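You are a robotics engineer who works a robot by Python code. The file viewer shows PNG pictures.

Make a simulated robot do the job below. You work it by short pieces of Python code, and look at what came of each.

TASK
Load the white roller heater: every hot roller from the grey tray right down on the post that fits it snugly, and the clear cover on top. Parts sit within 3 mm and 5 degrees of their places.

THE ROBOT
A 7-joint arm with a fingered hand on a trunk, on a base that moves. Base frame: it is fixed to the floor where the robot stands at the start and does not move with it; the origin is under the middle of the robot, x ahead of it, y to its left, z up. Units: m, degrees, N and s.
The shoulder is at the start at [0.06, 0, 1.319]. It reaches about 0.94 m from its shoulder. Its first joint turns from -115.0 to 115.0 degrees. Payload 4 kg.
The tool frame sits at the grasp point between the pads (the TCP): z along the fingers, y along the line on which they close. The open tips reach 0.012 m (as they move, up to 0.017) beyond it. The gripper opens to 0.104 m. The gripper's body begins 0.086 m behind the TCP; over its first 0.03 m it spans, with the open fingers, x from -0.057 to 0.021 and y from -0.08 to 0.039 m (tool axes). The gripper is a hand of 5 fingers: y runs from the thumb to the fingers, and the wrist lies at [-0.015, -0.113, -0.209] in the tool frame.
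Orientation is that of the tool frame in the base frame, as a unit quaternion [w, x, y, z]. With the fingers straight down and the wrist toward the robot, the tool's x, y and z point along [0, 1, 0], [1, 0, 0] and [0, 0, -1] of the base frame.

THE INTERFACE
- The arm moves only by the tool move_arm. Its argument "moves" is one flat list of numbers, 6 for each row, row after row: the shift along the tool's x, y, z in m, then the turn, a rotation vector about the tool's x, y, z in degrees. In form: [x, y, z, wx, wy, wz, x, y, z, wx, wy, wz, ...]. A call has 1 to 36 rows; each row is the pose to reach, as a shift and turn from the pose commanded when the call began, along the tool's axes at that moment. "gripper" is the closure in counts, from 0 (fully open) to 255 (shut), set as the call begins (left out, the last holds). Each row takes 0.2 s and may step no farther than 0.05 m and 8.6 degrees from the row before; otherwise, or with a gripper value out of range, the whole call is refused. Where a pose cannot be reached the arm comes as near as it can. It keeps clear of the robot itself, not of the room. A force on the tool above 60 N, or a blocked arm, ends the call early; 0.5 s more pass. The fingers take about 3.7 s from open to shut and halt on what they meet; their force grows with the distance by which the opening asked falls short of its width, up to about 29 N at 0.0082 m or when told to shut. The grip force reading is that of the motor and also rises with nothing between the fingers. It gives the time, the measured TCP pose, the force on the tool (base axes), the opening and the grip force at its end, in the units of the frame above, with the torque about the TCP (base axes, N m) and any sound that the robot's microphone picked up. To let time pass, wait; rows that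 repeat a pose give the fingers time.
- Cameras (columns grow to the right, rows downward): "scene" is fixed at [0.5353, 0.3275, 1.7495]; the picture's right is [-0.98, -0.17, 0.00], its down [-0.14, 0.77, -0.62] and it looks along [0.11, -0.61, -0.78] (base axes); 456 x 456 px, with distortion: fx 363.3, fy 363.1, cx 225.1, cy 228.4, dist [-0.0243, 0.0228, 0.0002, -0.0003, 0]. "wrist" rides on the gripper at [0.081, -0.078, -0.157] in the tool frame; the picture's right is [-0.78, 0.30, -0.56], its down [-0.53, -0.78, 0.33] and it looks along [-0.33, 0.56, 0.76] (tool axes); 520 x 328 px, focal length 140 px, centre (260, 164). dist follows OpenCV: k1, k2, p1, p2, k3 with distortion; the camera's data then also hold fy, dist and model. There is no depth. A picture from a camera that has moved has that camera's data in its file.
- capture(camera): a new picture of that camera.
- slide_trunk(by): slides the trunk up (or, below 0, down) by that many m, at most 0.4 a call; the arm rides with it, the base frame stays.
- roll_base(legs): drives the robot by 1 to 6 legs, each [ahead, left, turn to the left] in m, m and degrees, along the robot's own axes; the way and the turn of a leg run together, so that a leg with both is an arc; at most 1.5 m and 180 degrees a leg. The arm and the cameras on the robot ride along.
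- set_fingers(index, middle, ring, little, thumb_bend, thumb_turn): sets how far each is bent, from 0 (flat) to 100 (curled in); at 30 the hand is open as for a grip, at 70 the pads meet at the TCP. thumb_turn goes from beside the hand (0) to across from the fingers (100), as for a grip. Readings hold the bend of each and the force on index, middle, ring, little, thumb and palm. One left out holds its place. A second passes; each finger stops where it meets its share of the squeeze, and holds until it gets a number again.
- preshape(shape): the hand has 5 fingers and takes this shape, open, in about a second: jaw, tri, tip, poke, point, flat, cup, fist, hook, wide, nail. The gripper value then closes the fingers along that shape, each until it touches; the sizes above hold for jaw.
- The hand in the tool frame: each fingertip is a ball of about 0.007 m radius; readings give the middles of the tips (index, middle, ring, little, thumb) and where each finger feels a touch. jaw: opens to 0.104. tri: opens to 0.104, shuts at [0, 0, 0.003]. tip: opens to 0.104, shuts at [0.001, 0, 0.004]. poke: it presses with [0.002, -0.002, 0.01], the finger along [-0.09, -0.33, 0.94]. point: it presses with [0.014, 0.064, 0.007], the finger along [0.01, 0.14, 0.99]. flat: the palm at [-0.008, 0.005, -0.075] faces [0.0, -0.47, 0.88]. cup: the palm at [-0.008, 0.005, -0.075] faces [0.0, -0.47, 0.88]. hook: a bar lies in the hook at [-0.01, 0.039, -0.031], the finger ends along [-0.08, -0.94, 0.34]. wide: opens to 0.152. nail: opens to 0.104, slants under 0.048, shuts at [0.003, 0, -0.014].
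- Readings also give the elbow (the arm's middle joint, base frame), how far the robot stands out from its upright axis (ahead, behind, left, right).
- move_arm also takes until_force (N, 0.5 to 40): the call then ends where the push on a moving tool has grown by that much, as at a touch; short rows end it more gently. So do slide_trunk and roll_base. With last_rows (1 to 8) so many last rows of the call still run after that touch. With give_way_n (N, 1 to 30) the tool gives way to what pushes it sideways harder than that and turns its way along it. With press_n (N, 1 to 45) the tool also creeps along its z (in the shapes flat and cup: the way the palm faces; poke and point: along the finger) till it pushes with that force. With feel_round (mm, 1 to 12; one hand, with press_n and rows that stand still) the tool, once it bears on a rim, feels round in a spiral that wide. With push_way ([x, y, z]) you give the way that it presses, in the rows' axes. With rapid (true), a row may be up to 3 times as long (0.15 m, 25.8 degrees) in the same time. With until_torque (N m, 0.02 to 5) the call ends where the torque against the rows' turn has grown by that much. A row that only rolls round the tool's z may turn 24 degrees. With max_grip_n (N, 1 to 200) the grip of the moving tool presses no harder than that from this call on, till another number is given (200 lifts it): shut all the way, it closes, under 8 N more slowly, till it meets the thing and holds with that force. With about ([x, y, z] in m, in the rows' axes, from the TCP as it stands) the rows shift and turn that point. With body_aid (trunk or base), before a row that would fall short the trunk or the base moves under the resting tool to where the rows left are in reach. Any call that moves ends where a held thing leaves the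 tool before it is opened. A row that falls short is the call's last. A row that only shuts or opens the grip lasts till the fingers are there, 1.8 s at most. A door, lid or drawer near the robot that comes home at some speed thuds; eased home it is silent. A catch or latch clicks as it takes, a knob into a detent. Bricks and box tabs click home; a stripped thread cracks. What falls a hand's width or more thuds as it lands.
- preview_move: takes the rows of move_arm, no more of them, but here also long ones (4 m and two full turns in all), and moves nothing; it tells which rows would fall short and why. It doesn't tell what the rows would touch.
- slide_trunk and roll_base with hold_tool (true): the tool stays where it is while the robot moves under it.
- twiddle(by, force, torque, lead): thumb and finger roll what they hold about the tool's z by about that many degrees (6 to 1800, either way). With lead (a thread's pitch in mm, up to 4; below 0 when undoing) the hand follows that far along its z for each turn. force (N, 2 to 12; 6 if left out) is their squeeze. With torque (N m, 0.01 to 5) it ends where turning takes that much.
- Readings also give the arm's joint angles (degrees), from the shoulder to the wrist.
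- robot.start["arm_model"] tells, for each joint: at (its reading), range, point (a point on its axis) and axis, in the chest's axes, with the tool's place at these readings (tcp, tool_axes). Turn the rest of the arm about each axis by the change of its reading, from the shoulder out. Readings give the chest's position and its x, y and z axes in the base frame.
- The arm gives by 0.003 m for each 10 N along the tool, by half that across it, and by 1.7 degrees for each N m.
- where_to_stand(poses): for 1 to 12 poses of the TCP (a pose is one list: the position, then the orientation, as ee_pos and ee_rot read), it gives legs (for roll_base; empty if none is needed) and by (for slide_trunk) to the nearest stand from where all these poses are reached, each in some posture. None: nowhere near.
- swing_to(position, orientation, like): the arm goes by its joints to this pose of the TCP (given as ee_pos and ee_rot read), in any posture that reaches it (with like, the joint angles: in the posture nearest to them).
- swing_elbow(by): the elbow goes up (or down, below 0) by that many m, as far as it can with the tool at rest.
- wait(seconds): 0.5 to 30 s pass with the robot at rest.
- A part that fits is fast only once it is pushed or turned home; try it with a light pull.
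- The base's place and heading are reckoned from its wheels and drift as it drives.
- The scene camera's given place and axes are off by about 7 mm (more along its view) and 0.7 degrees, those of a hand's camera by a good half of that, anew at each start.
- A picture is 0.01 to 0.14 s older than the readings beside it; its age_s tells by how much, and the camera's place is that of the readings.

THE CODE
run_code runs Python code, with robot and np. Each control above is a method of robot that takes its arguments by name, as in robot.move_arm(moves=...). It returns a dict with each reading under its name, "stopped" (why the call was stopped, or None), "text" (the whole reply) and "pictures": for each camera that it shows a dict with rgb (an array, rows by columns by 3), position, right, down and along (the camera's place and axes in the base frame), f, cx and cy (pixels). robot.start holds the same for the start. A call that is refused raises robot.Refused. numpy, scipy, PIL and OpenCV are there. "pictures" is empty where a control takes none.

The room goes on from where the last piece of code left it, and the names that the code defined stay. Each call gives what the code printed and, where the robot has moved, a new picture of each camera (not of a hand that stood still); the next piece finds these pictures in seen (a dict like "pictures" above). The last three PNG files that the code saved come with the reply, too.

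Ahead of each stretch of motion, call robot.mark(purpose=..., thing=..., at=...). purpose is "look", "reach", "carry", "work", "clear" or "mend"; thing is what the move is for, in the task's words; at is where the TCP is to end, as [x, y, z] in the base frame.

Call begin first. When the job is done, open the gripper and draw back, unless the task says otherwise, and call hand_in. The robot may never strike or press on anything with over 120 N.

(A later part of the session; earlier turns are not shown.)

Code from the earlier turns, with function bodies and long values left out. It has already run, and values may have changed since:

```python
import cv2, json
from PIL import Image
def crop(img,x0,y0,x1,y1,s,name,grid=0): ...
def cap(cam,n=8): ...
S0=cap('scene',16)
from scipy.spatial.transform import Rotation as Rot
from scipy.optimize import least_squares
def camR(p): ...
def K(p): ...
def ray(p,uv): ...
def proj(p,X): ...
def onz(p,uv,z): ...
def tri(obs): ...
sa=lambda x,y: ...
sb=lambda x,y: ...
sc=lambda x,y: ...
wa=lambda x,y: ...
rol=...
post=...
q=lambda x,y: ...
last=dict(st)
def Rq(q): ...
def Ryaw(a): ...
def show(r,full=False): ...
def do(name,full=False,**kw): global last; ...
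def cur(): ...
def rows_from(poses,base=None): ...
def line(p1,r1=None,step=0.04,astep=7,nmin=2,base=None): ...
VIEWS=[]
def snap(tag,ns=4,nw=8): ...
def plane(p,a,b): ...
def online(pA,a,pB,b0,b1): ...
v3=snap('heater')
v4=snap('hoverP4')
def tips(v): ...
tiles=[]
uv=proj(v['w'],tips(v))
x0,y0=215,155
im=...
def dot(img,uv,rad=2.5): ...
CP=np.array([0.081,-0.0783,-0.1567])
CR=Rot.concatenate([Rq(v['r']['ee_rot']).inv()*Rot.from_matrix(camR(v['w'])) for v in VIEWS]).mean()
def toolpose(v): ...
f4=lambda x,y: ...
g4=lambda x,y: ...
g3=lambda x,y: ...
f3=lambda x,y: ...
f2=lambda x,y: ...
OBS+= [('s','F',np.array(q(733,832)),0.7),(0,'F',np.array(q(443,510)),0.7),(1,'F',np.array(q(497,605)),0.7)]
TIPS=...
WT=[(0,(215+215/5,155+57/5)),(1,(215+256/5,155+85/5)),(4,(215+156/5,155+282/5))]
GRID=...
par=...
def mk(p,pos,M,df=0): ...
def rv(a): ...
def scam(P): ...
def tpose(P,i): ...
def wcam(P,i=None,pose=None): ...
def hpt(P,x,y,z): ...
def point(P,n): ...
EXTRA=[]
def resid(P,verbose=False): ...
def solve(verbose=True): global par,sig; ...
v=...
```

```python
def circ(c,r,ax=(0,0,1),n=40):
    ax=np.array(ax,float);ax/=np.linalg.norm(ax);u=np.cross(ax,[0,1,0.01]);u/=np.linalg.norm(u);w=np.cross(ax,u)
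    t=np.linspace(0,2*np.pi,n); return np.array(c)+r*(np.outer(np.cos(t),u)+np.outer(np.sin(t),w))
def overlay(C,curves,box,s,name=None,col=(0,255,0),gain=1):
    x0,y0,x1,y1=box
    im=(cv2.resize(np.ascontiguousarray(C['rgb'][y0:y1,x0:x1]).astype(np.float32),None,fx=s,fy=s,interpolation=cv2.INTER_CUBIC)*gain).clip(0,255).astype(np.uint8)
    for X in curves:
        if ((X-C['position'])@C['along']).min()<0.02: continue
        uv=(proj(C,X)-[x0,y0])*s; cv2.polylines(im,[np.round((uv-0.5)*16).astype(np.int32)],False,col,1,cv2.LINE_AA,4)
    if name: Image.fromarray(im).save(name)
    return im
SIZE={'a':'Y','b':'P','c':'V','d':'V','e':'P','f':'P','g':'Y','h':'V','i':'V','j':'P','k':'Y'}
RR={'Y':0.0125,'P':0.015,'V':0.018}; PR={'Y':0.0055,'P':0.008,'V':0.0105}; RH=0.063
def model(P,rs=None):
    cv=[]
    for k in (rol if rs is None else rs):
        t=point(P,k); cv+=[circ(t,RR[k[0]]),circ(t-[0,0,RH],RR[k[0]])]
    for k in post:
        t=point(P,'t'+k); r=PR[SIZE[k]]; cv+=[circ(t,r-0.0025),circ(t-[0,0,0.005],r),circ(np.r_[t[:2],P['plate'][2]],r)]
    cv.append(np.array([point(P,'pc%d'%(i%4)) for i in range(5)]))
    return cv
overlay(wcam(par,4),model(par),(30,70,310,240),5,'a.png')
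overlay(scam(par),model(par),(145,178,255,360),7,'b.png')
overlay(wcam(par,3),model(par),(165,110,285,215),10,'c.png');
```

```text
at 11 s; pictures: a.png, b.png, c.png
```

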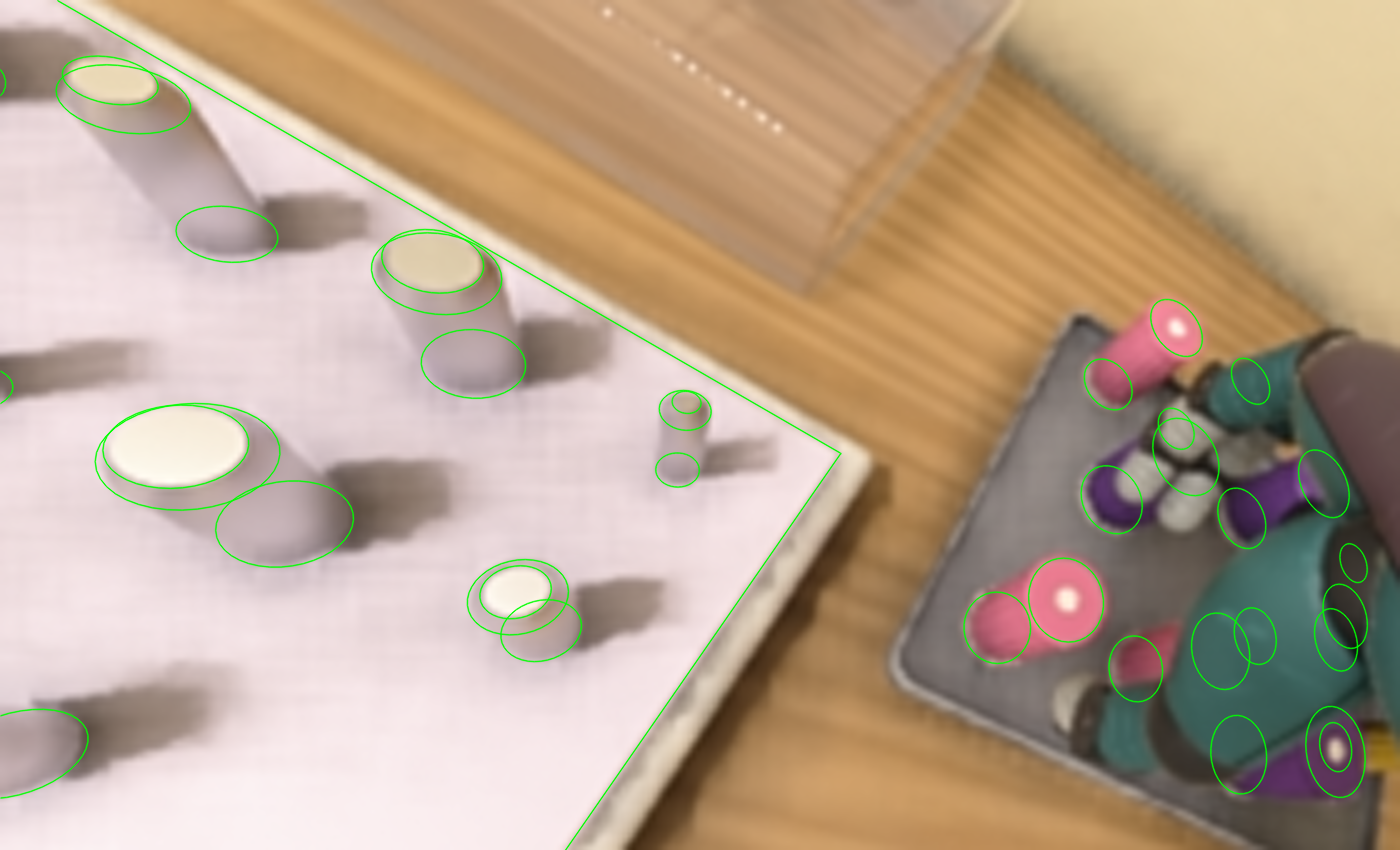

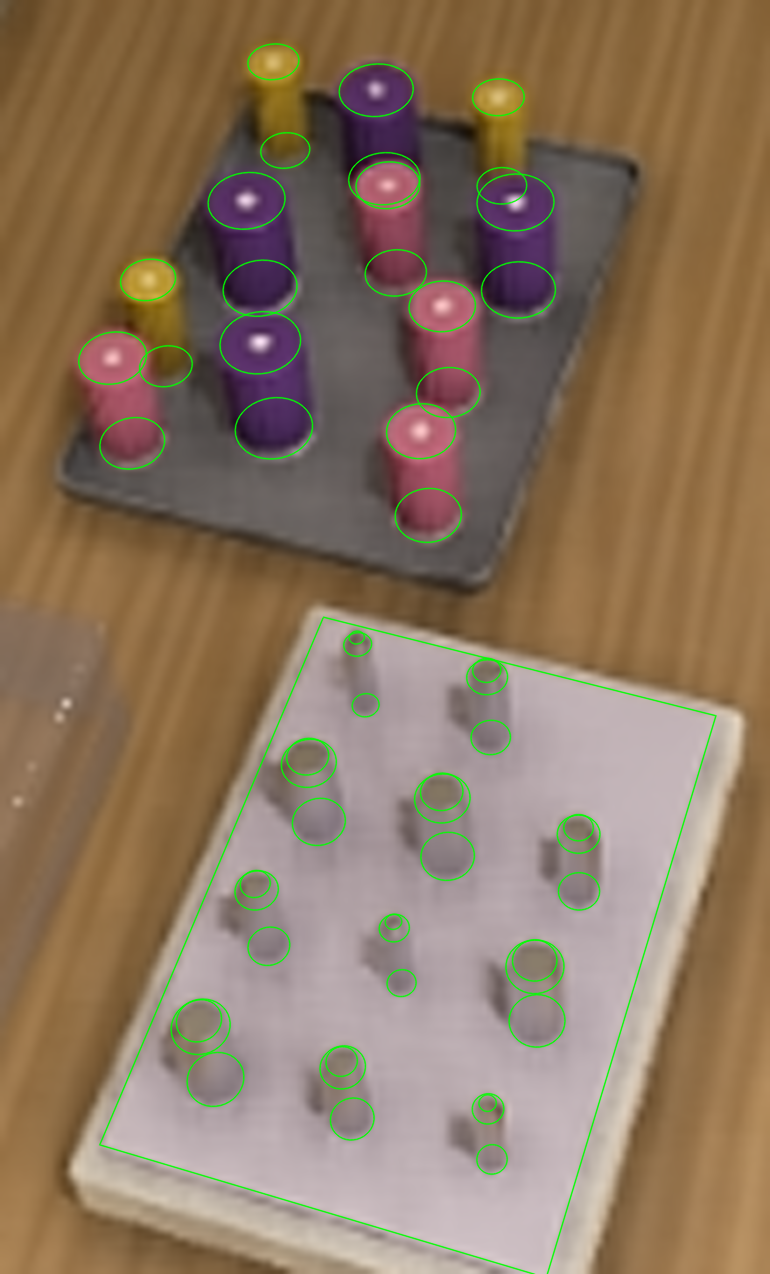

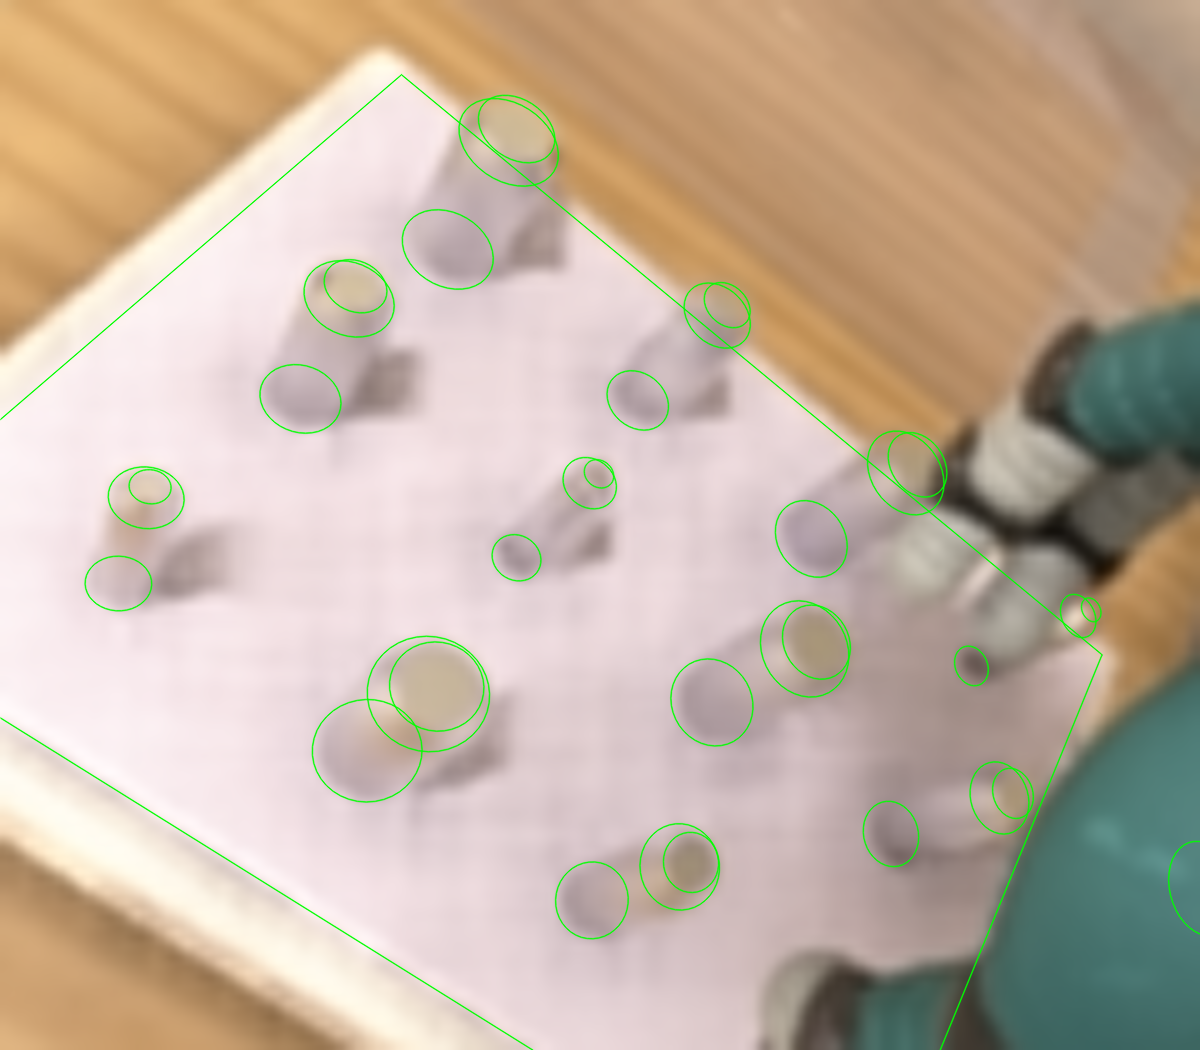

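```python
def cur():
    if 'best' not in last:
        w=robot.capture(camera='wrist')['pictures']['wrist']; last['best']=toolpose(dict(r=last,w=w))
    return last['best']
GC=np.array([-0.0007,0.0002,0])
sm=lambda t:(lambda t:3*t*t-2*t**3)(np.clip(t,0,1))
def descend(p1,r1,n=6,frac=0.6):
    p0,r0=cur(); p1=np.array(p1); d=(r1*r0.inv()).as_rotvec(); out=[]
    for t in np.arange(1,n+1)/n:
        a=sm(t/frac);b=sm(t); out.append((p0+(p1-p0)*[a,a,b],Rot.from_rotvec(d*a)*r0))
    return out
R=Ryaw(-7); tgt=np.r_[par['P4'],0.856]-R.apply(GC)
robot.mark(purpose='reach',thing='pink hot roller',at=tgt.tolist())
r=do('move_arm',moves=rows_from(descend(tgt,R)),gripper=150)
v5=snap('atP4')
C=wcam(par,5); pu=proj(C,point(par,'P4'))[0]; u=dot(C['rgb'],pu,4.0); print(pu,u)
p,rr=cur(); print('roller in tool',rr.inv().apply(onz(C,u,par['rz'][0])-p),r['fingertips'])
overlay(C,model(par),(200,130,320,240),9,'a.png')
overlay(mk(v5['s'],scam(par)['position'],camR(scam(par)),par['ff'][0]),[],(170,200,250,270),12,'b.png');
```

```text
{'stopped': None, 'time_s': 13.1, 'ee_pos': [0.7263, -0.3274, 0.8561], 'contact_force': [0.7, -0.8, 1.5], 'wrist_torque': [0.01, 0.01, 0.04], 'grip_width': 0.0423, 'finger_force': 0.0, 'finger forces': [0.0, 0.1, 0.0, 0.1, 0.0, 0.0]} rot [-7.22 -0.17  0.15]
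[259.545  185.9295] [260.2374 186.1156]
roller in tool [-0.0014  0.0005 -0.0074] [[0.0079, 0.0292, 0.0043], [-0.01, 0.0294, 0.004], [-0.0256, -0.007, -0.0554], [-0.0363, -0.0077, -0.062], [-0.0004, -0.0294, 0.0027]]
at 13 s; pictures: scene, wrist, a.png, b.png
```

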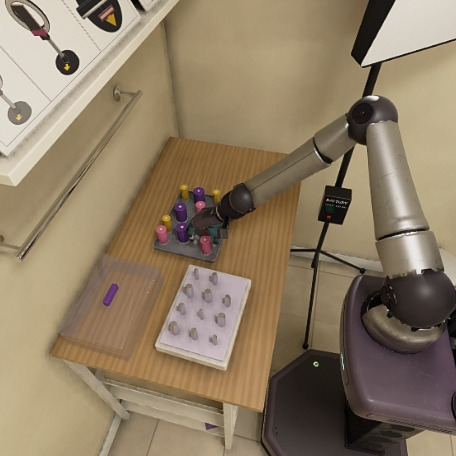

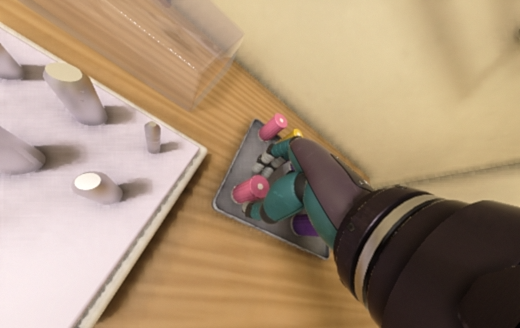

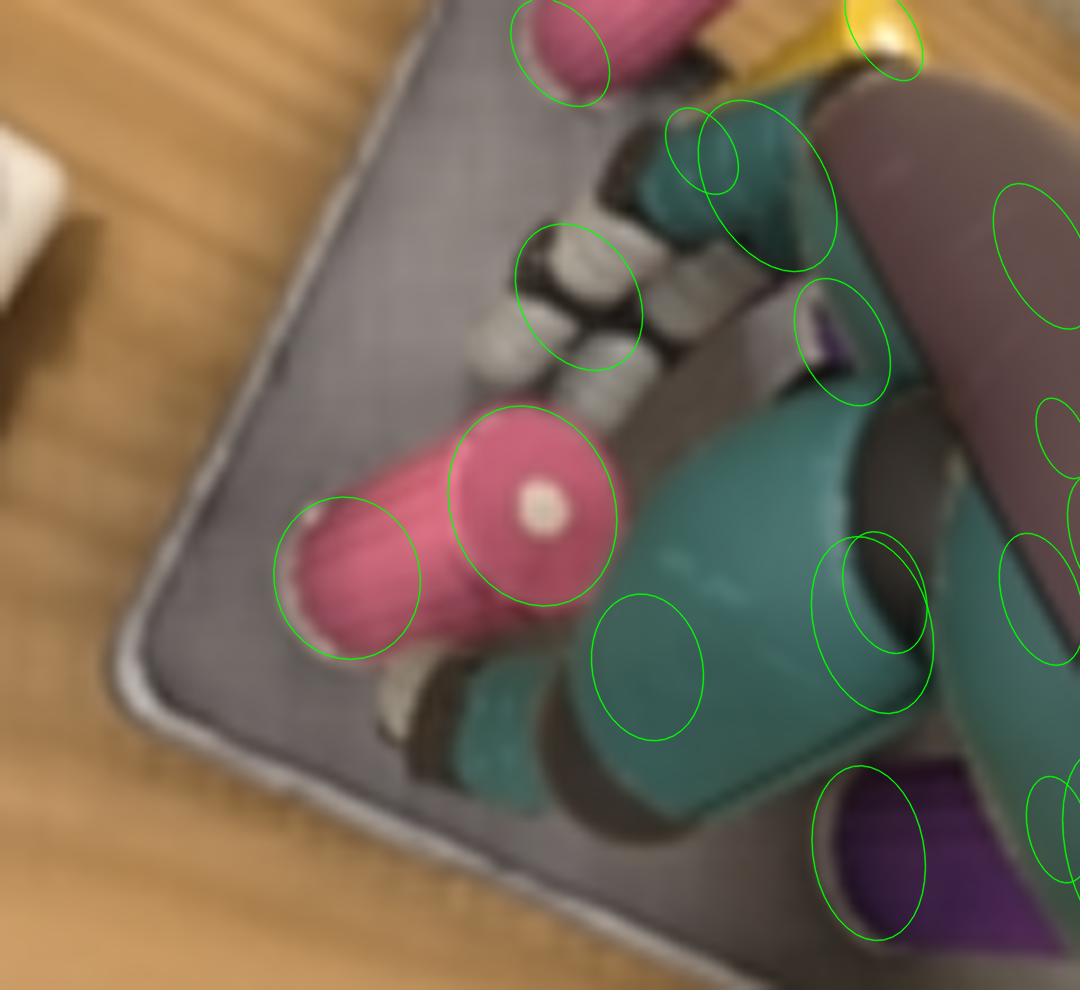

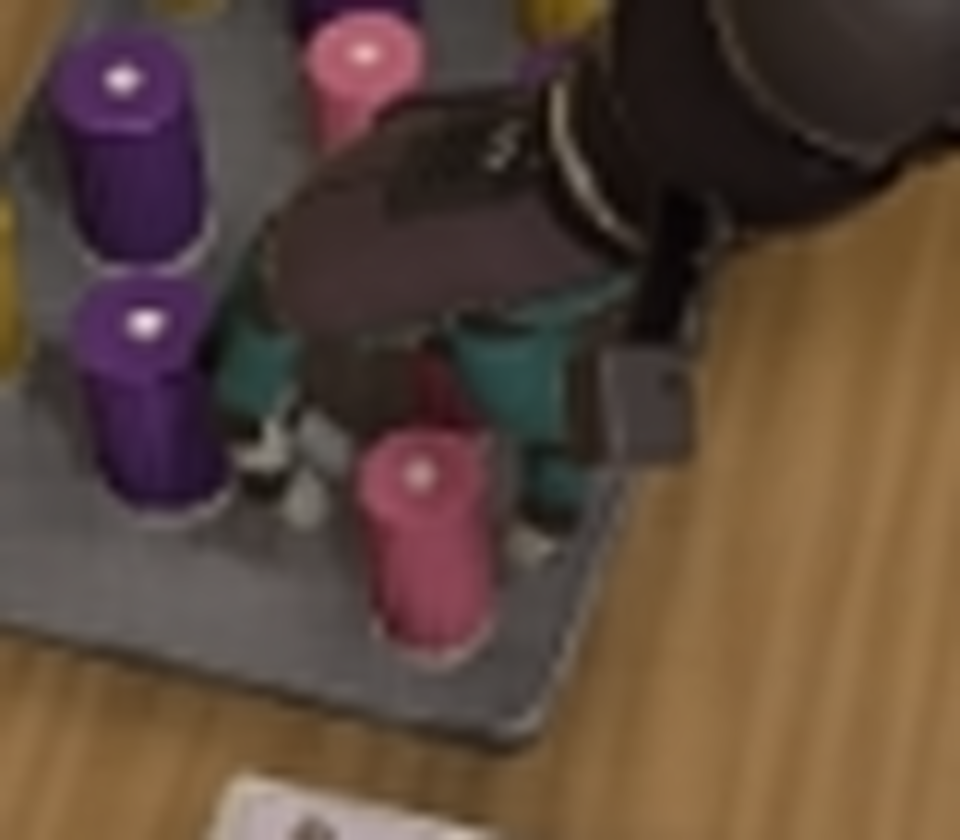

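```python
r=do('move_arm',moves=[0]*6,gripper=255,max_grip_n=12,full=True)
v6=snap('gripP4')
def SC(v): s=scam(par); s['rgb']=v['s']['rgb']; return s
C=wcam(par,6); pu=proj(C,point(par,'P4'))[0]; u=dot(C['rgb'],pu,4.0); print(pu,u)
p,rr=cur(); print('roller in tool',rr.inv().apply(onz(C,u,par['rz'][0])-p))
overlay(C,model(par,['P4']),(200,130,320,240),9,'a.png')
overlay(SC(v6),model(par,['P4']),(170,200,250,270),12,'b.png');
overlay(wcam(par,5),model(par,['P4']),(0,40,220,220),5,'c.png');
```

```text
{'stopped': None, 'time_s': 14.7, 'ee_pos': [0.7263, -0.3274, 0.856], 'contact_force': [-0.6, 0.0, 0.9], 'wrist_torque': [0.03, 0.0, 0.01], 'grip_width': 0.0228, 'finger_force': 11.6, 'finger forces': [6.1, 5.9, 0.1, 0.1, 12.6, 0.0]} rot [-7.13 -0.17  0.15]
time_s: 14.7
ee_pos: [0.7263, -0.3274, 0.856]
ee_rot: [0.0, 0.75, 0.662, 0.002]
contact_force: [-0.6, 0.0, 0.9]
mean force: [-0.04, -0.19, -0.11]
wrist_torque: [0.03, 0.0, 0.01]
grip_width: 0.0228
finger_force: 11.6
shape: tri
bend: [61.0, 61.0, 99.0, 100.0, 61.0, 100.0]
finger forces: [6.1, 5.9, 0.1, 0.1, 12.6, 0.0]
fingertips: [[0.0087, 0.0181, 0.0039], [-0.0091, 0.0185, 0.0036], [-0.0243, -0.0065, -0.0603], [-0.0362, -0.0072, -0.0666], [-0.0007, -0.02, 0.0033]]
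touch: [[0.0082, 0.0144, 0.0039], [-0.0071, 0.014, 0.0038], -, -, [-0.001, -0.0147, 0.0025]]
joint angles: [71.6, 66.0, 44.9, 98.2, 74.9, -11.9, -129.3]
elbow: [0.3598, -0.3544, 1.3109]
joints allow a turn about the tool's z of: [340.0, 0.0]
trunk travel left (down, up): [-0.749, 0.241]
robot x, y, heading: [0.1987, -0.0487, 0.0]
stands out: [0.582, 0.276, 0.276, 0.375]
chest position: [0.2024, -0.0503, 1.1682]
chest axes: [[1.0, -0.002, -0.0011], [0.002, 1.0, 0.0009], [0.0011, -0.0009, 1.0]]
[259.5674 185.9117] [260.8603 185.0022]
roller in tool [-0.0017  0.0024 -0.0075]
at 15 s; pictures: scene, wrist, a.png, b.png, c.png
```

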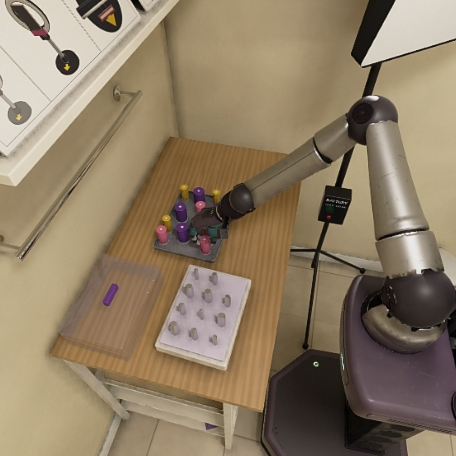

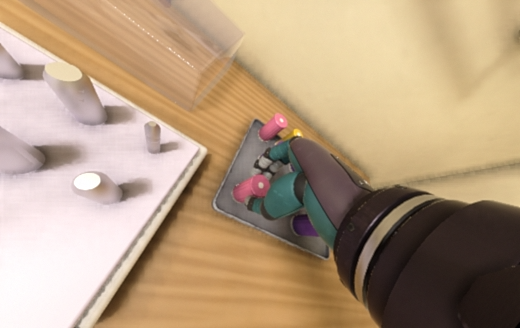

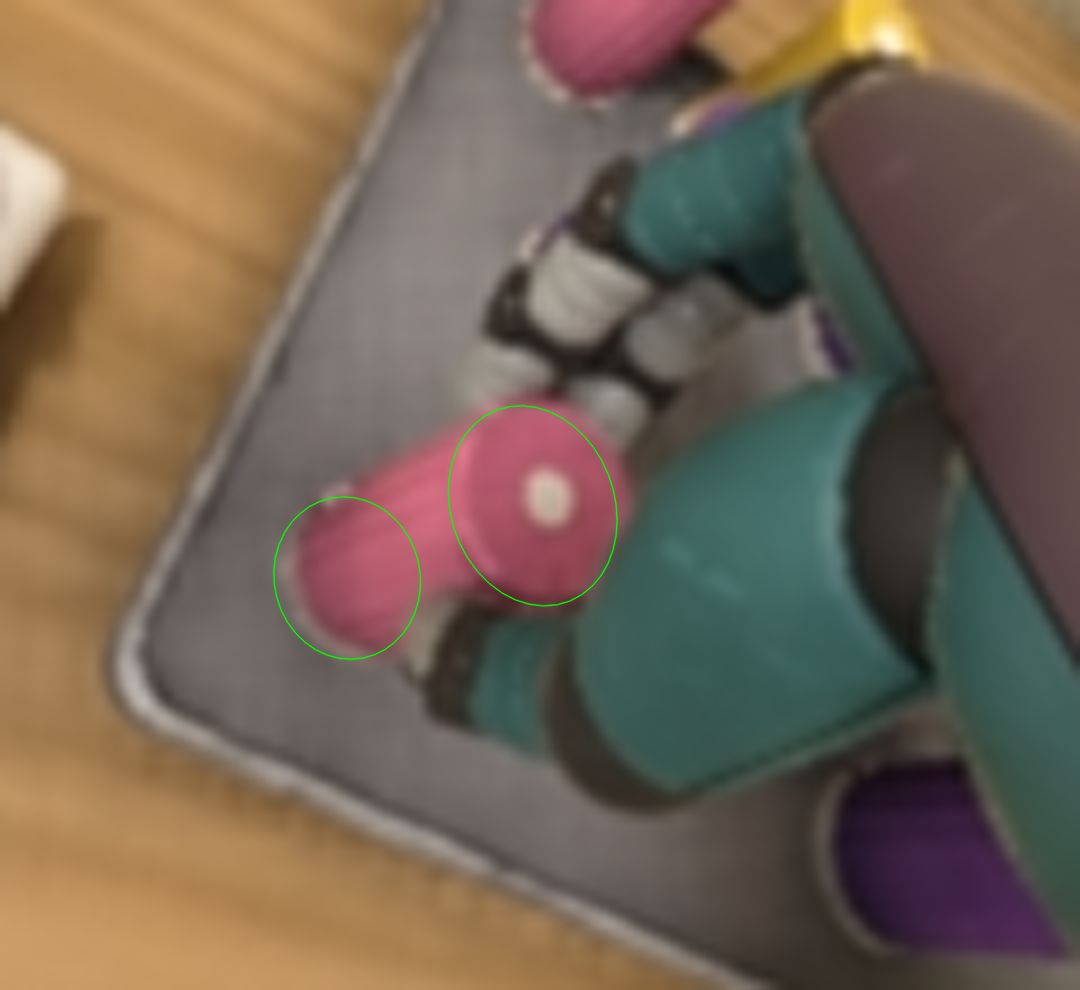

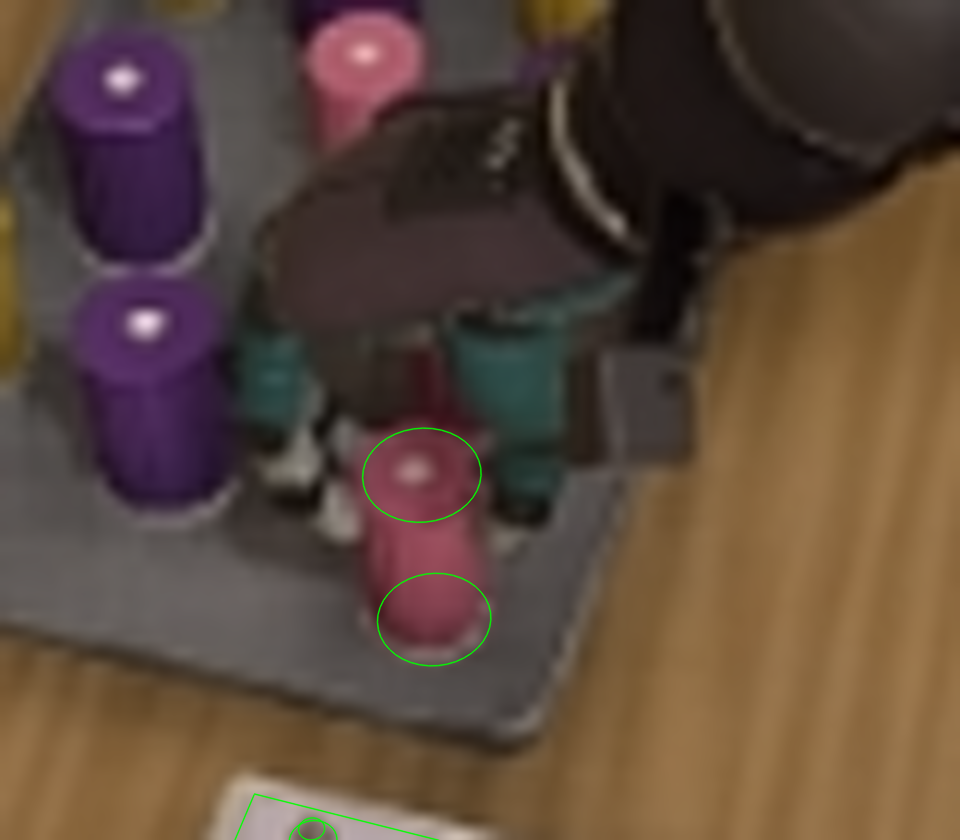

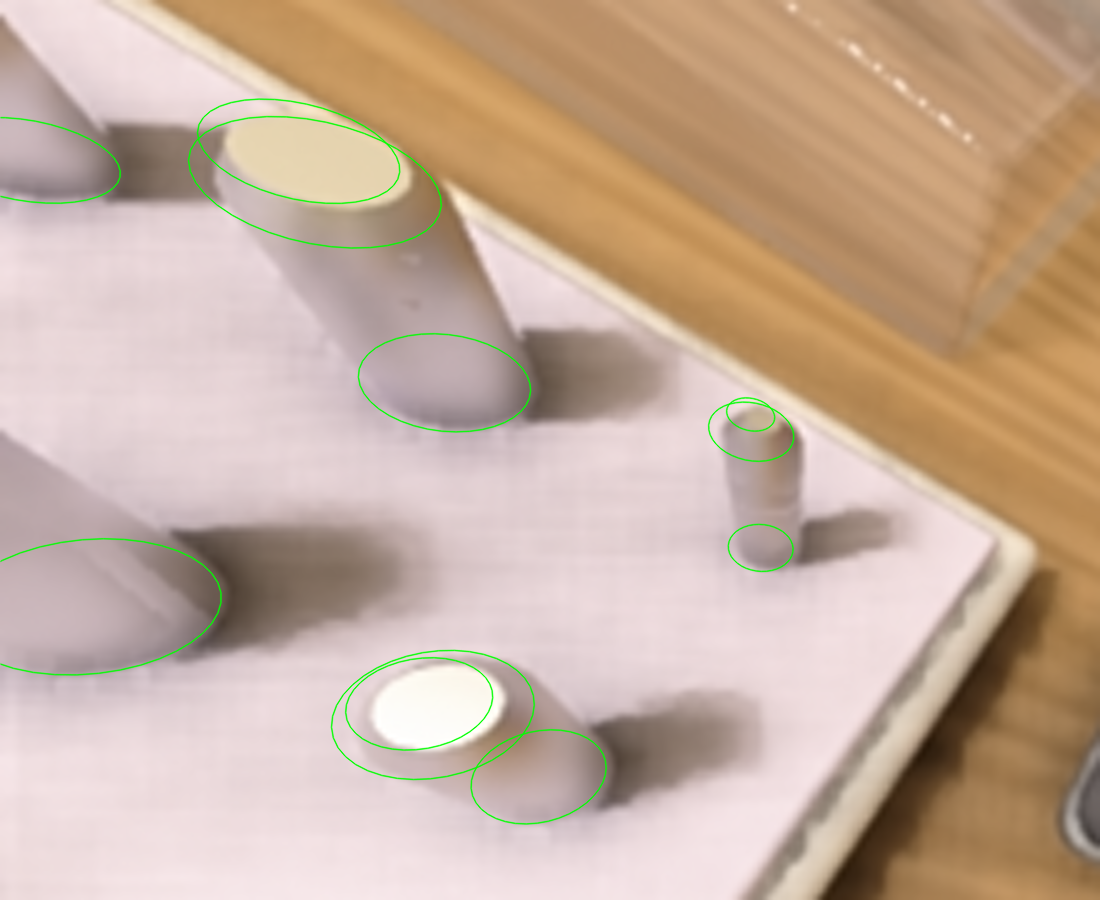

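```python
for k,a in {'c':(317,162),'b':(438,705),'a':(757,420)}.items(): OBS.append((5,'t'+k,g4(*a),0.4 if k!='a' else 0.6))
OBS.append((5,'pc0',g4(997,540),0.5))
C=wcam(par,5)
for k in('P4','P3'): OBS.append((5,k,dot(C['rgb'],proj(C,point(par,k))[0],4.0),0.15))
solve()
def carry(p1,r1,zc,vmax=0.04,lift_first=0.0,base=None):
    # up, across, down on one rounded path
    p0,r0=base or cur(); p1=np.array(p1,float); d=(r1*r0.inv()).as_rotvec()
    L=np.linalg.norm((p1-p0)[:2]); up=max(zc-p0[2],0); dn=max(zc-p1[2],0); zc=p0[2]+up; dn=zc-p1[2]
    Tu=max(2,1.5*up/0.032) if up>0.002 else 0.01; Ta=max(3,1.5*L/vmax,1.5*np.degrees(np.linalg.norm(d))/7.5); Td=max(2.5,1.5*abs(dn)/0.025)
    ta=Tu*lift_first; td=max(ta+Ta-min(0.3*Td,0.2*Ta),Tu); T=td+Td; n=int(np.ceil(T)); out=[]
    for t in np.arange(1,n+1)/n*T:
        a=sm((t-ta)/Ta); z=p0[2]+up*sm(t/Tu)-dn*sm((t-td)/Td)
        out.append((np.r_[p0[:2]+(p1-p0)[:2]*a,z],Rot.from_rotvec(d*a)*r0))
    return out
t=point(par,'tf'); R=Ryaw(-7); tgt=np.r_[t[:2],t[2]+0.056+0.010]-R.apply([-0.001,0.001,0])
path=carry(tgt,R,0.975,lift_first=0.5); print(np.array([p for p,_ in path]))
```

```text
0 Y1(-0.1,-0.1) V1(-0.1,0.3) Y2(0.1,0.2) V2(0.0,0.3) P1(-0.1,-0.0) V3(-0.2,-0.5) Y3(0.0,-0.2) P2(0.0,0.2) V4(0.4,0.0) P3(-0.2,0.1) P4(0.0,0.3) ta(-0.3,-0.2) tb(0.4,-0.3) tc(0.0,0.2) td(0.0,0.2) te(0.2,-0.3) tf(0.3,-0.3) tg(0.2,-0.3) th(-0.1,0.5) ti(-0.2,0.4) tj(0.1,-0.3) tk(0.0,-0.1) T0(-0.3,0.0) H(-0.2,-0.1) F(-0.0,0.1)
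1 T0(-0.6,-0.8) T1(-0.9,-0.4) H(0.1,0.2) F(-0.3,-0.1)
2 P3(-0.2,0.6) Y3(-0.0,0.1) V2(-0.4,-0.1) th(0.8,-0.4) ti(0.9,-1.1) pc2(0.4,0.5) T0(-0.0,-0.3) T1(-0.2,0.2) H(-0.1,-0.1)
3 ti(-0.0,0.3) tj(0.5,-0.0) th(-0.4,0.1) td(-0.2,-0.3) te(-0.1,-0.0) tk(0.2,-0.3) pc2(-0.5,0.1) pc1(0.7,0.3) T0(0.5,0.9) H(0.2,0.1)
4 P4(0.1,-0.1) P3(0.1,0.0) V3(0.0,0.1) tf(-0.2,0.1) tc(-0.2,0.1) td(0.4,-0.0) tb(-0.1,0.2) ta(-0.3,-0.8) pc0(0.1,0.8) pc1(-0.1,-0.3)
5 tc(0.2,-0.3) tb(-0.2,0.3) ta(0.4,-0.0) pc0(-0.1,-0.3) P4(-0.1,0.1) P3(-0.0,-0.1)
s Y1(0.0,-0.0) V1(-0.0,0.0) Y2(-0.0,0.0) V2(-0.0,-0.0) P1(-0.0,-0.0) V3(-0.1,-0.0) Y3(0.0,-0.0) P2(-0.0,0.0) V4(0.0,0.0) P3(0.1,-0.0) P4(0.0,-0.0) ta(0.0,-0.2) tb(-0.2,-0.2) tc(0.1,0.3) td(-0.0,0.3) te(0.2,-0.3) tf(0.0,0.1) tg(-0.0,-0.3) th(0.1,0.2) ti(-0.2,0.4) tj(-0.2,0.3) tk(-0.1,-0.1) pc2(0.3,-0.5) pc3(-0.1,0.3) T0(-0.1,-0.2) T1(-0.1,-0.6) H(-0.0,-0.0) F(-0.0,-0.2)
tip 0 4 [-0.   0.6];tip 1 4 [0.3 0.1];tip 2 4 [ 0.2 -0.1];tip 3 4 [0.5 0.2];tip 4 4 [ 0.4 -0.2];tip 1 0 [-0.4 -0.4];tip 2 0 [-0.3 -0.3];tip 3 0 [ 0.2 -0.5];tip 4 0 [-0.1  0.1];tip 4 1 [-0.2  0.2];wtip 0 [-0.  -0.7];wtip 1 [-0.  -0.3];wtip 4 [0.2 0.6];
cost 36.43998420818125 263 97
sc [ 0.0011 -0.0069 -0.0054 -0.6076 -0.6879  0.3899] +- [0.0029 0.0032 0.0038 0.1681 0.1745 0.1317]
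wc [-0.0034 -0.0027 -0.0037  0.0463  0.0479  0.0911] +- [0.0011 0.001  0.0017 0.1057 0.1278 0.1274]
odo [ 0.0012  0.0022 -0.077 ] +- [0.0011 0.0013 0.1233]
ff [ 0.003  -0.0007] +- [0.0039 0.0026]
heat [ 0.6785 -0.1125 -6.2262  0.0537  0.0559  0.8936] +- [0.0008 0.0011 0.1337 0.0002 0.0002 0.0018]
plate [0.0852 0.1196 0.8423] +- [0.0005 0.0004 0.0021]
rz [0.863] +- [0.0019]
Y1 [ 0.8475 -0.5398] +- [0.0013 0.0018]
V1 [ 0.7931 -0.5293] +- [0.0012 0.0017]
Y2 [ 0.7335 -0.5347] +- [0.0012 0.0017]
V2 [ 0.8366 -0.4477] +- [0.0012 0.0016]
P1 [ 0.7734 -0.4687] +- [0.0011 0.0016]
V3 [ 0.7121 -0.4685] +- [0.0009 0.0015]
Y3 [ 0.8684 -0.3923] +- [0.0013 0.0015]
P2 [ 0.7325 -0.4001] +- [0.001  0.0014]
V4 [ 0.8083 -0.3653] +- [0.0011 0.0014]
P3 [ 0.8709 -0.3453] +- [0.0012 0.0013]
P4 [ 0.7268 -0.3291] +- [0.0008 0.0012]
T0 [0.4977 0.0997 0.7942] +- [0.0014 0.0016 0.0028]
T1 [1.0693 0.0611 0.7934] +- [0.0043 0.0023 0.0045]
H [ 0.9284 -0.0862  0.8903] +- [0.0022 0.0015 0.0025]
F [ 0.2897 -0.4074  0.0017] +- [0.0034 0.0064 0.0183]
[[ 0.7265 -0.328   0.8652]
 [ 0.7265 -0.328   0.8885]
 [ 0.7265 -0.328   0.9185]
 [ 0.7268 -0.3188  0.9477]
 [ 0.7275 -0.2969  0.9688]
 [ 0.7285 -0.266   0.975 ]
 [ 0.7296 -0.2295  0.975 ]
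 [ 0.7309 -0.1911  0.975 ]
 [ 0.732  -0.1544  0.975 ]
 [ 0.733  -0.1228  0.975 ]
 [ 0.7338 -0.1001  0.975 ]
 [ 0.7341 -0.0897  0.973 ]
 [ 0.7341 -0.0894  0.9647]
 [ 0.7341 -0.0894  0.9596]]
at 15 s; pictures: none, as the robot has not moved
```

```python
robot.mark(purpose='carry',thing='pink hot roller',at=[tgt[0],tgt[1],0.899])
r=do('move_arm',moves=rows_from(path),full=True)
v7=snap('hover f')
def held(v,top,ax,k,i=None):
    p,rr=tpose(par,i if i is not None else VIEWS.index(v)); T=p+rr.apply(top); a=rr.apply(ax)
    return [circ(T,RR[k],a),circ(T+a*RH,RR[k],a),circ(T,0.003,a)]
cv=held(v7,[-0.001,0.002,-0.0075],[0,0,1],'P',7)
overlay(wcam(par,7),model(par,[])+cv,(200,130,320,240),9,'a.png')
overlay(SC(v7),model(par,[])+cv,(145,255,225,335),12,'b.png');
overlay(wcam(par,7),model(par,[]),(80,90,330,320),4.5,'c.png');
```

```text
{'stopped': None, 'time_s': 18.7, 'ee_pos': [0.7343, -0.0891, 0.9589], 'contact_force': [0.3, -1.2, -0.4], 'wrist_torque': [0.01, -0.03, 0.03], 'grip_width': 0.0224, 'finger_force': 12.0, 'finger forces': [6.5, 5.4, 0.0, 0.0, 12.2, 0.1]} rot [-7.13 -0.16 -0.01]
time_s: 18.7
ee_pos: [0.7343, -0.0891, 0.9589]
ee_rot: [0.001, 0.75, 0.662, 0.001]
contact_force: [0.3, -1.2, -0.4]
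wrist_torque: [0.01, -0.03, 0.03]
grip_width: 0.0224
finger_force: 12.0
shape: tri
bend: [61.0, 61.0, 100.0, 100.0, 61.0, 100.0]
finger forces: [6.5, 5.4, 0.0, 0.0, 12.2, 0.1]
fingertips: [[0.0087, 0.0181, 0.0039], [-0.0091, 0.0185, 0.0036], [-0.0246, -0.0037, -0.066], [-0.0364, -0.0049, -0.0713], [0.0007, -0.0198, 0.0019]]
touch: [[0.0076, 0.0144, 0.004], [-0.0079, 0.0138, 0.0042], -, -, [-0.0003, -0.0152, 0.0028]]
joint angles: [48.8, 44.2, 51.8, 118.3, 67.4, -28.5, -85.7]
elbow: [0.4234, -0.2344, 1.4194]
joints allow a turn about the tool's z of: [340.0, -20.0]
trunk travel left (down, up): [-0.749, 0.241]
robot x, y, heading: [0.1987, -0.0487, 0.0]
stands out: [0.589, 0.276, 0.276, 0.276]
chest position: [0.2027, -0.0498, 1.1686]
chest axes: [[1.0, -0.002, -0.0013], [0.002, 1.0, 0.0], [0.0013, 0.0, 1.0]]
at 19 s; pictures: scene, wrist, a.png, b.png, c.png
```

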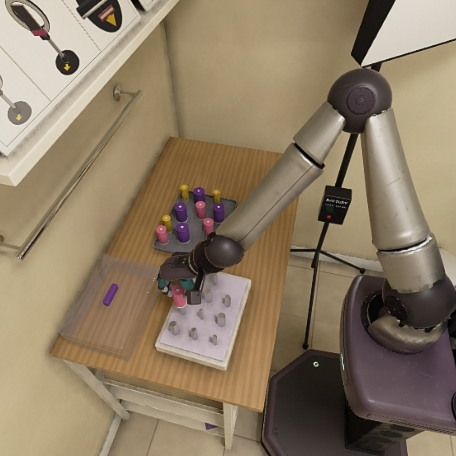

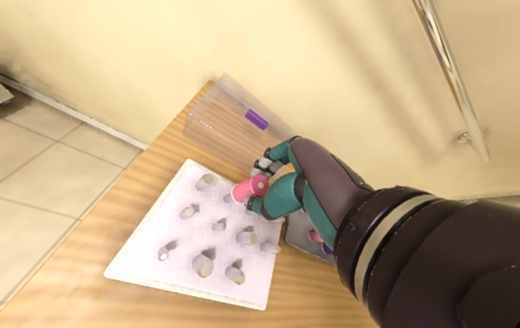

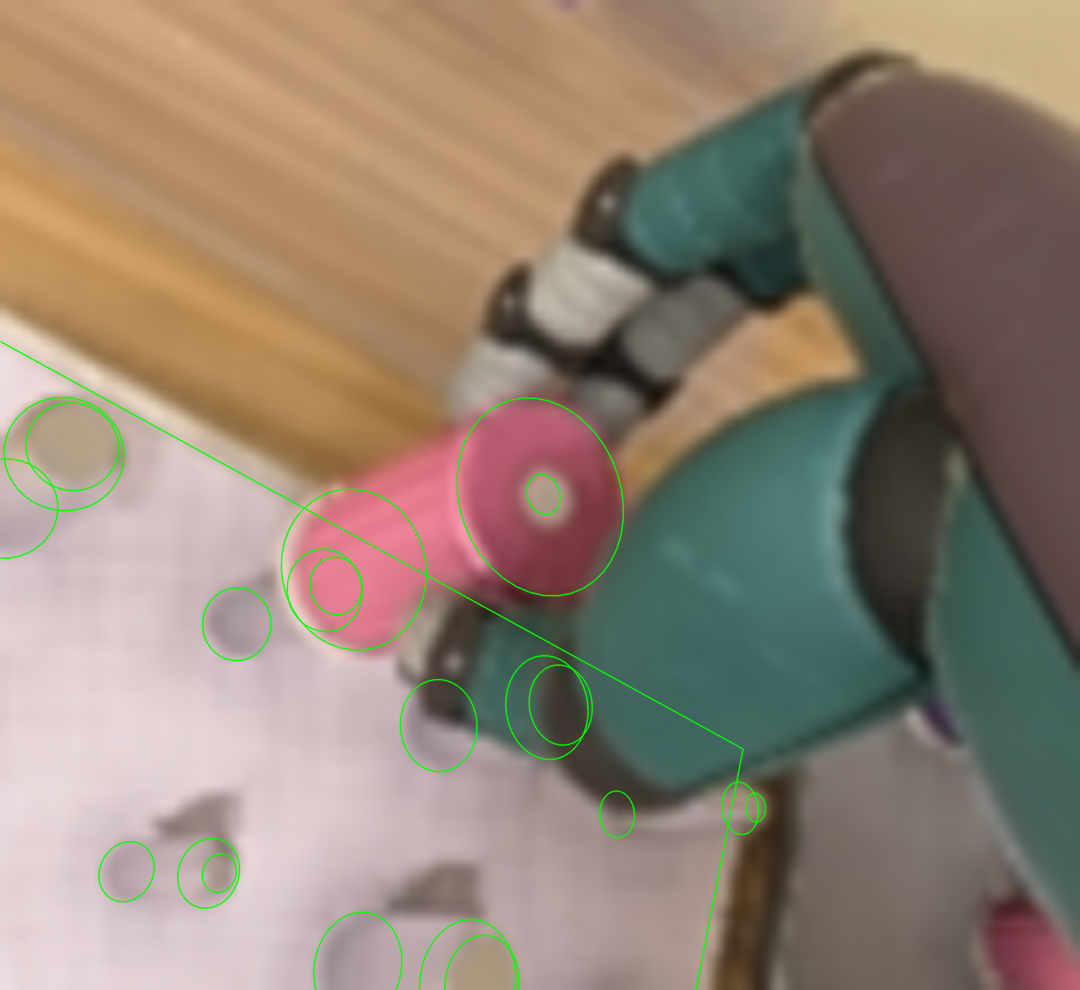

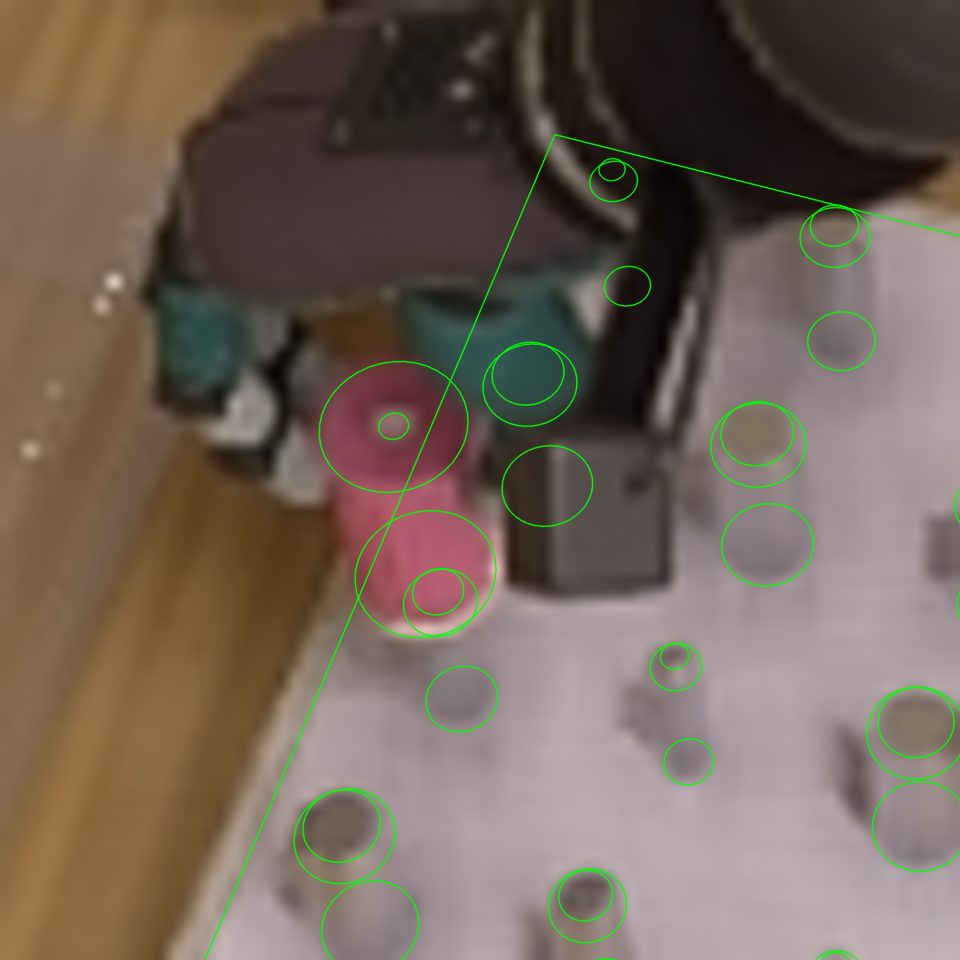

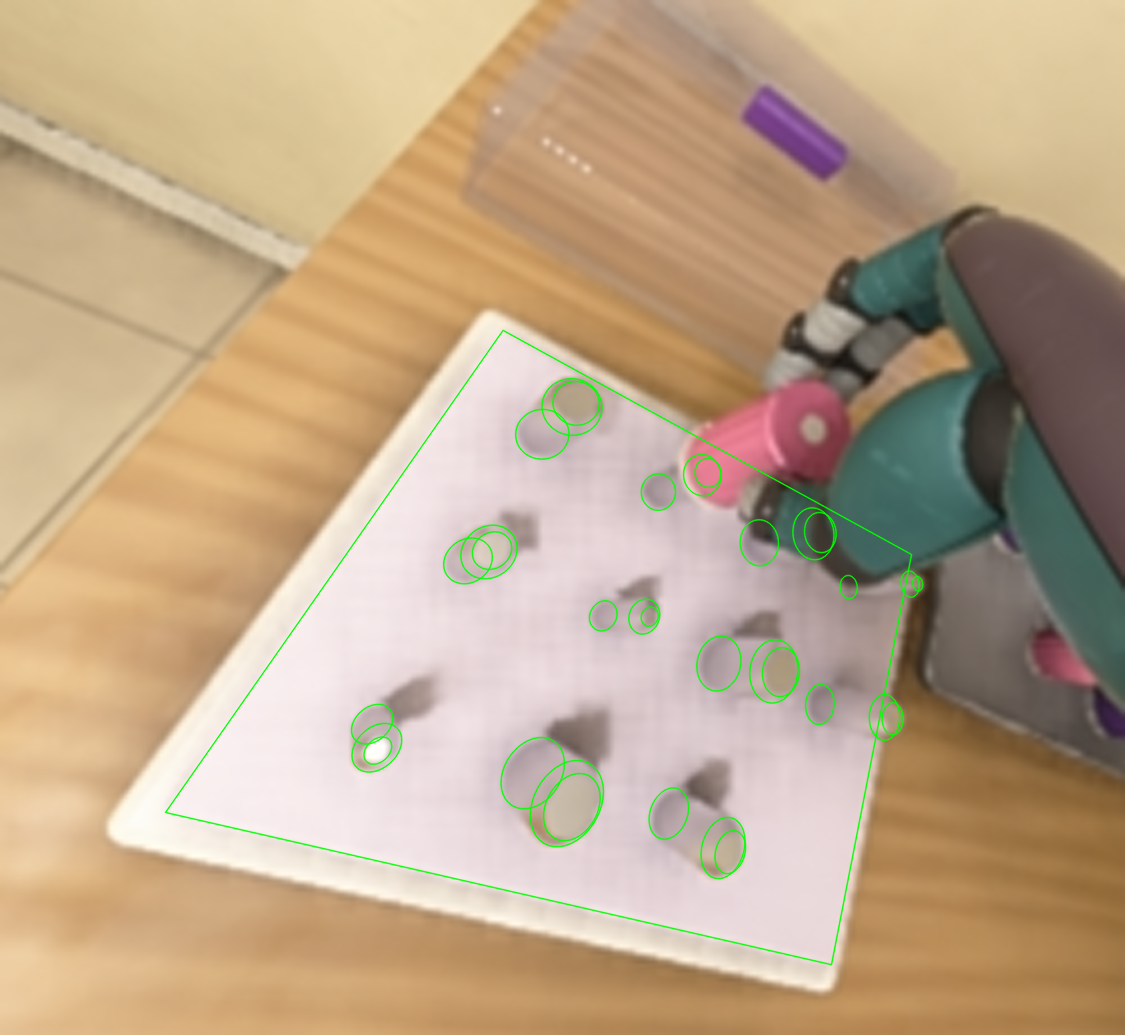

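```python
def insert(pk,off,R,zend,force=5):
    t=point(par,'t'+pk); p0,r0=cur(); xy=t[:2]-R.apply(np.r_[off[:2],0.055])[:2]
    zs=np.r_[p0[2]-0.004,np.linspace(p0[2]-0.004,zend,int(np.ceil((p0[2]-0.004-zend)/0.005))+1)[1:]]
    return do('move_arm',moves=rows_from([(np.r_[xy,z],R) for z in zs]),until_force=force)
r=insert('f',np.array([-0.0014,0.0015]),Ryaw(-7),0.894)
print(r['text'])
v8=snap('in f')
def seated(pk): 
    t=point(par,'t'+pk); b=np.r_[t[:2],par['plate'][2]]; return [circ(b,RR[SIZE[pk]]),circ(b+[0,0,RH],RR[SIZE[pk]])]
overlay(wcam(par,8),model(par,[])+seated('f'),(200,130,320,240),9,'a.png')
overlay(SC(v8),seated('f'),(145,265,225,345),12,'b.png',gain=1.3);
```

```text
{'stopped': "stopped in row 14: the force on the tool changed by as much as was asked; the commanded pose now lies on the row's line, as far along as the tool got", 'time_s': 22.2, 'ee_pos': [0.7341, -0.0895, 0.9005], 'contact_force': [1.1, 1.3, 0.3], 'wrist_torque': [0.02, -0.02, -0.01], 'grip_width': 0.0223, 'finger_force': 11.4, 'finger forces': [7.5, 6.4, 0.0, 0.0, 12.6, 0.0]} rot [-7.22  0.16  0.01]
time_s: 22.2
ee_pos: [0.7341, -0.0895, 0.9005]
ee_rot: [-0.001, 0.75, 0.661, -0.001]
contact_force: [1.1, 1.3, 0.3]
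wrist_torque: [0.02, -0.02, -0.01]
grip_width: 0.0223
finger_force: 11.4
shape: tri
bend: [61.0, 61.0, 100.0, 100.0, 61.0, 100.0]
finger forces: [7.5, 6.4, 0.0, 0.0, 12.6, 0.0]
fingertips: [[0.0081, 0.0184, 0.0038], [-0.009, 0.0171, 0.0042], [-0.0246, -0.0037, -0.066], [-0.0364, -0.0049, -0.0713], [0.0016, -0.0208, 0.003]]
touch: [[0.0057, 0.0139, 0.0034], [-0.0073, 0.0138, 0.004], -, -, [0.0012, -0.0148, 0.003]]
joint angles: [47.4, 55.3, 49.4, 117.2, 53.1, -34.0, -77.8]
elbow: [0.4542, -0.2605, 1.3671]
joints allow a turn about the tool's z of: [340.0, -210.0]
trunk travel left (down, up): [-0.749, 0.241]
robot x, y, heading: [0.1987, -0.0487, 0.0]
stands out: [0.589, 0.276, 0.276, 0.293]
chest position: [0.2028, -0.0497, 1.1681]
chest axes: [[1.0, -0.0019, -0.0014], [0.0019, 1.0, -0.0001], [0.0014, 0.0001, 1.0]]
stopped in row 14: the force on the tool changed by as much as was asked; the commanded pose now lies on the row's line, as far along as the tool got
at 22 s; pictures: scene, wrist, a.png, b.png
```

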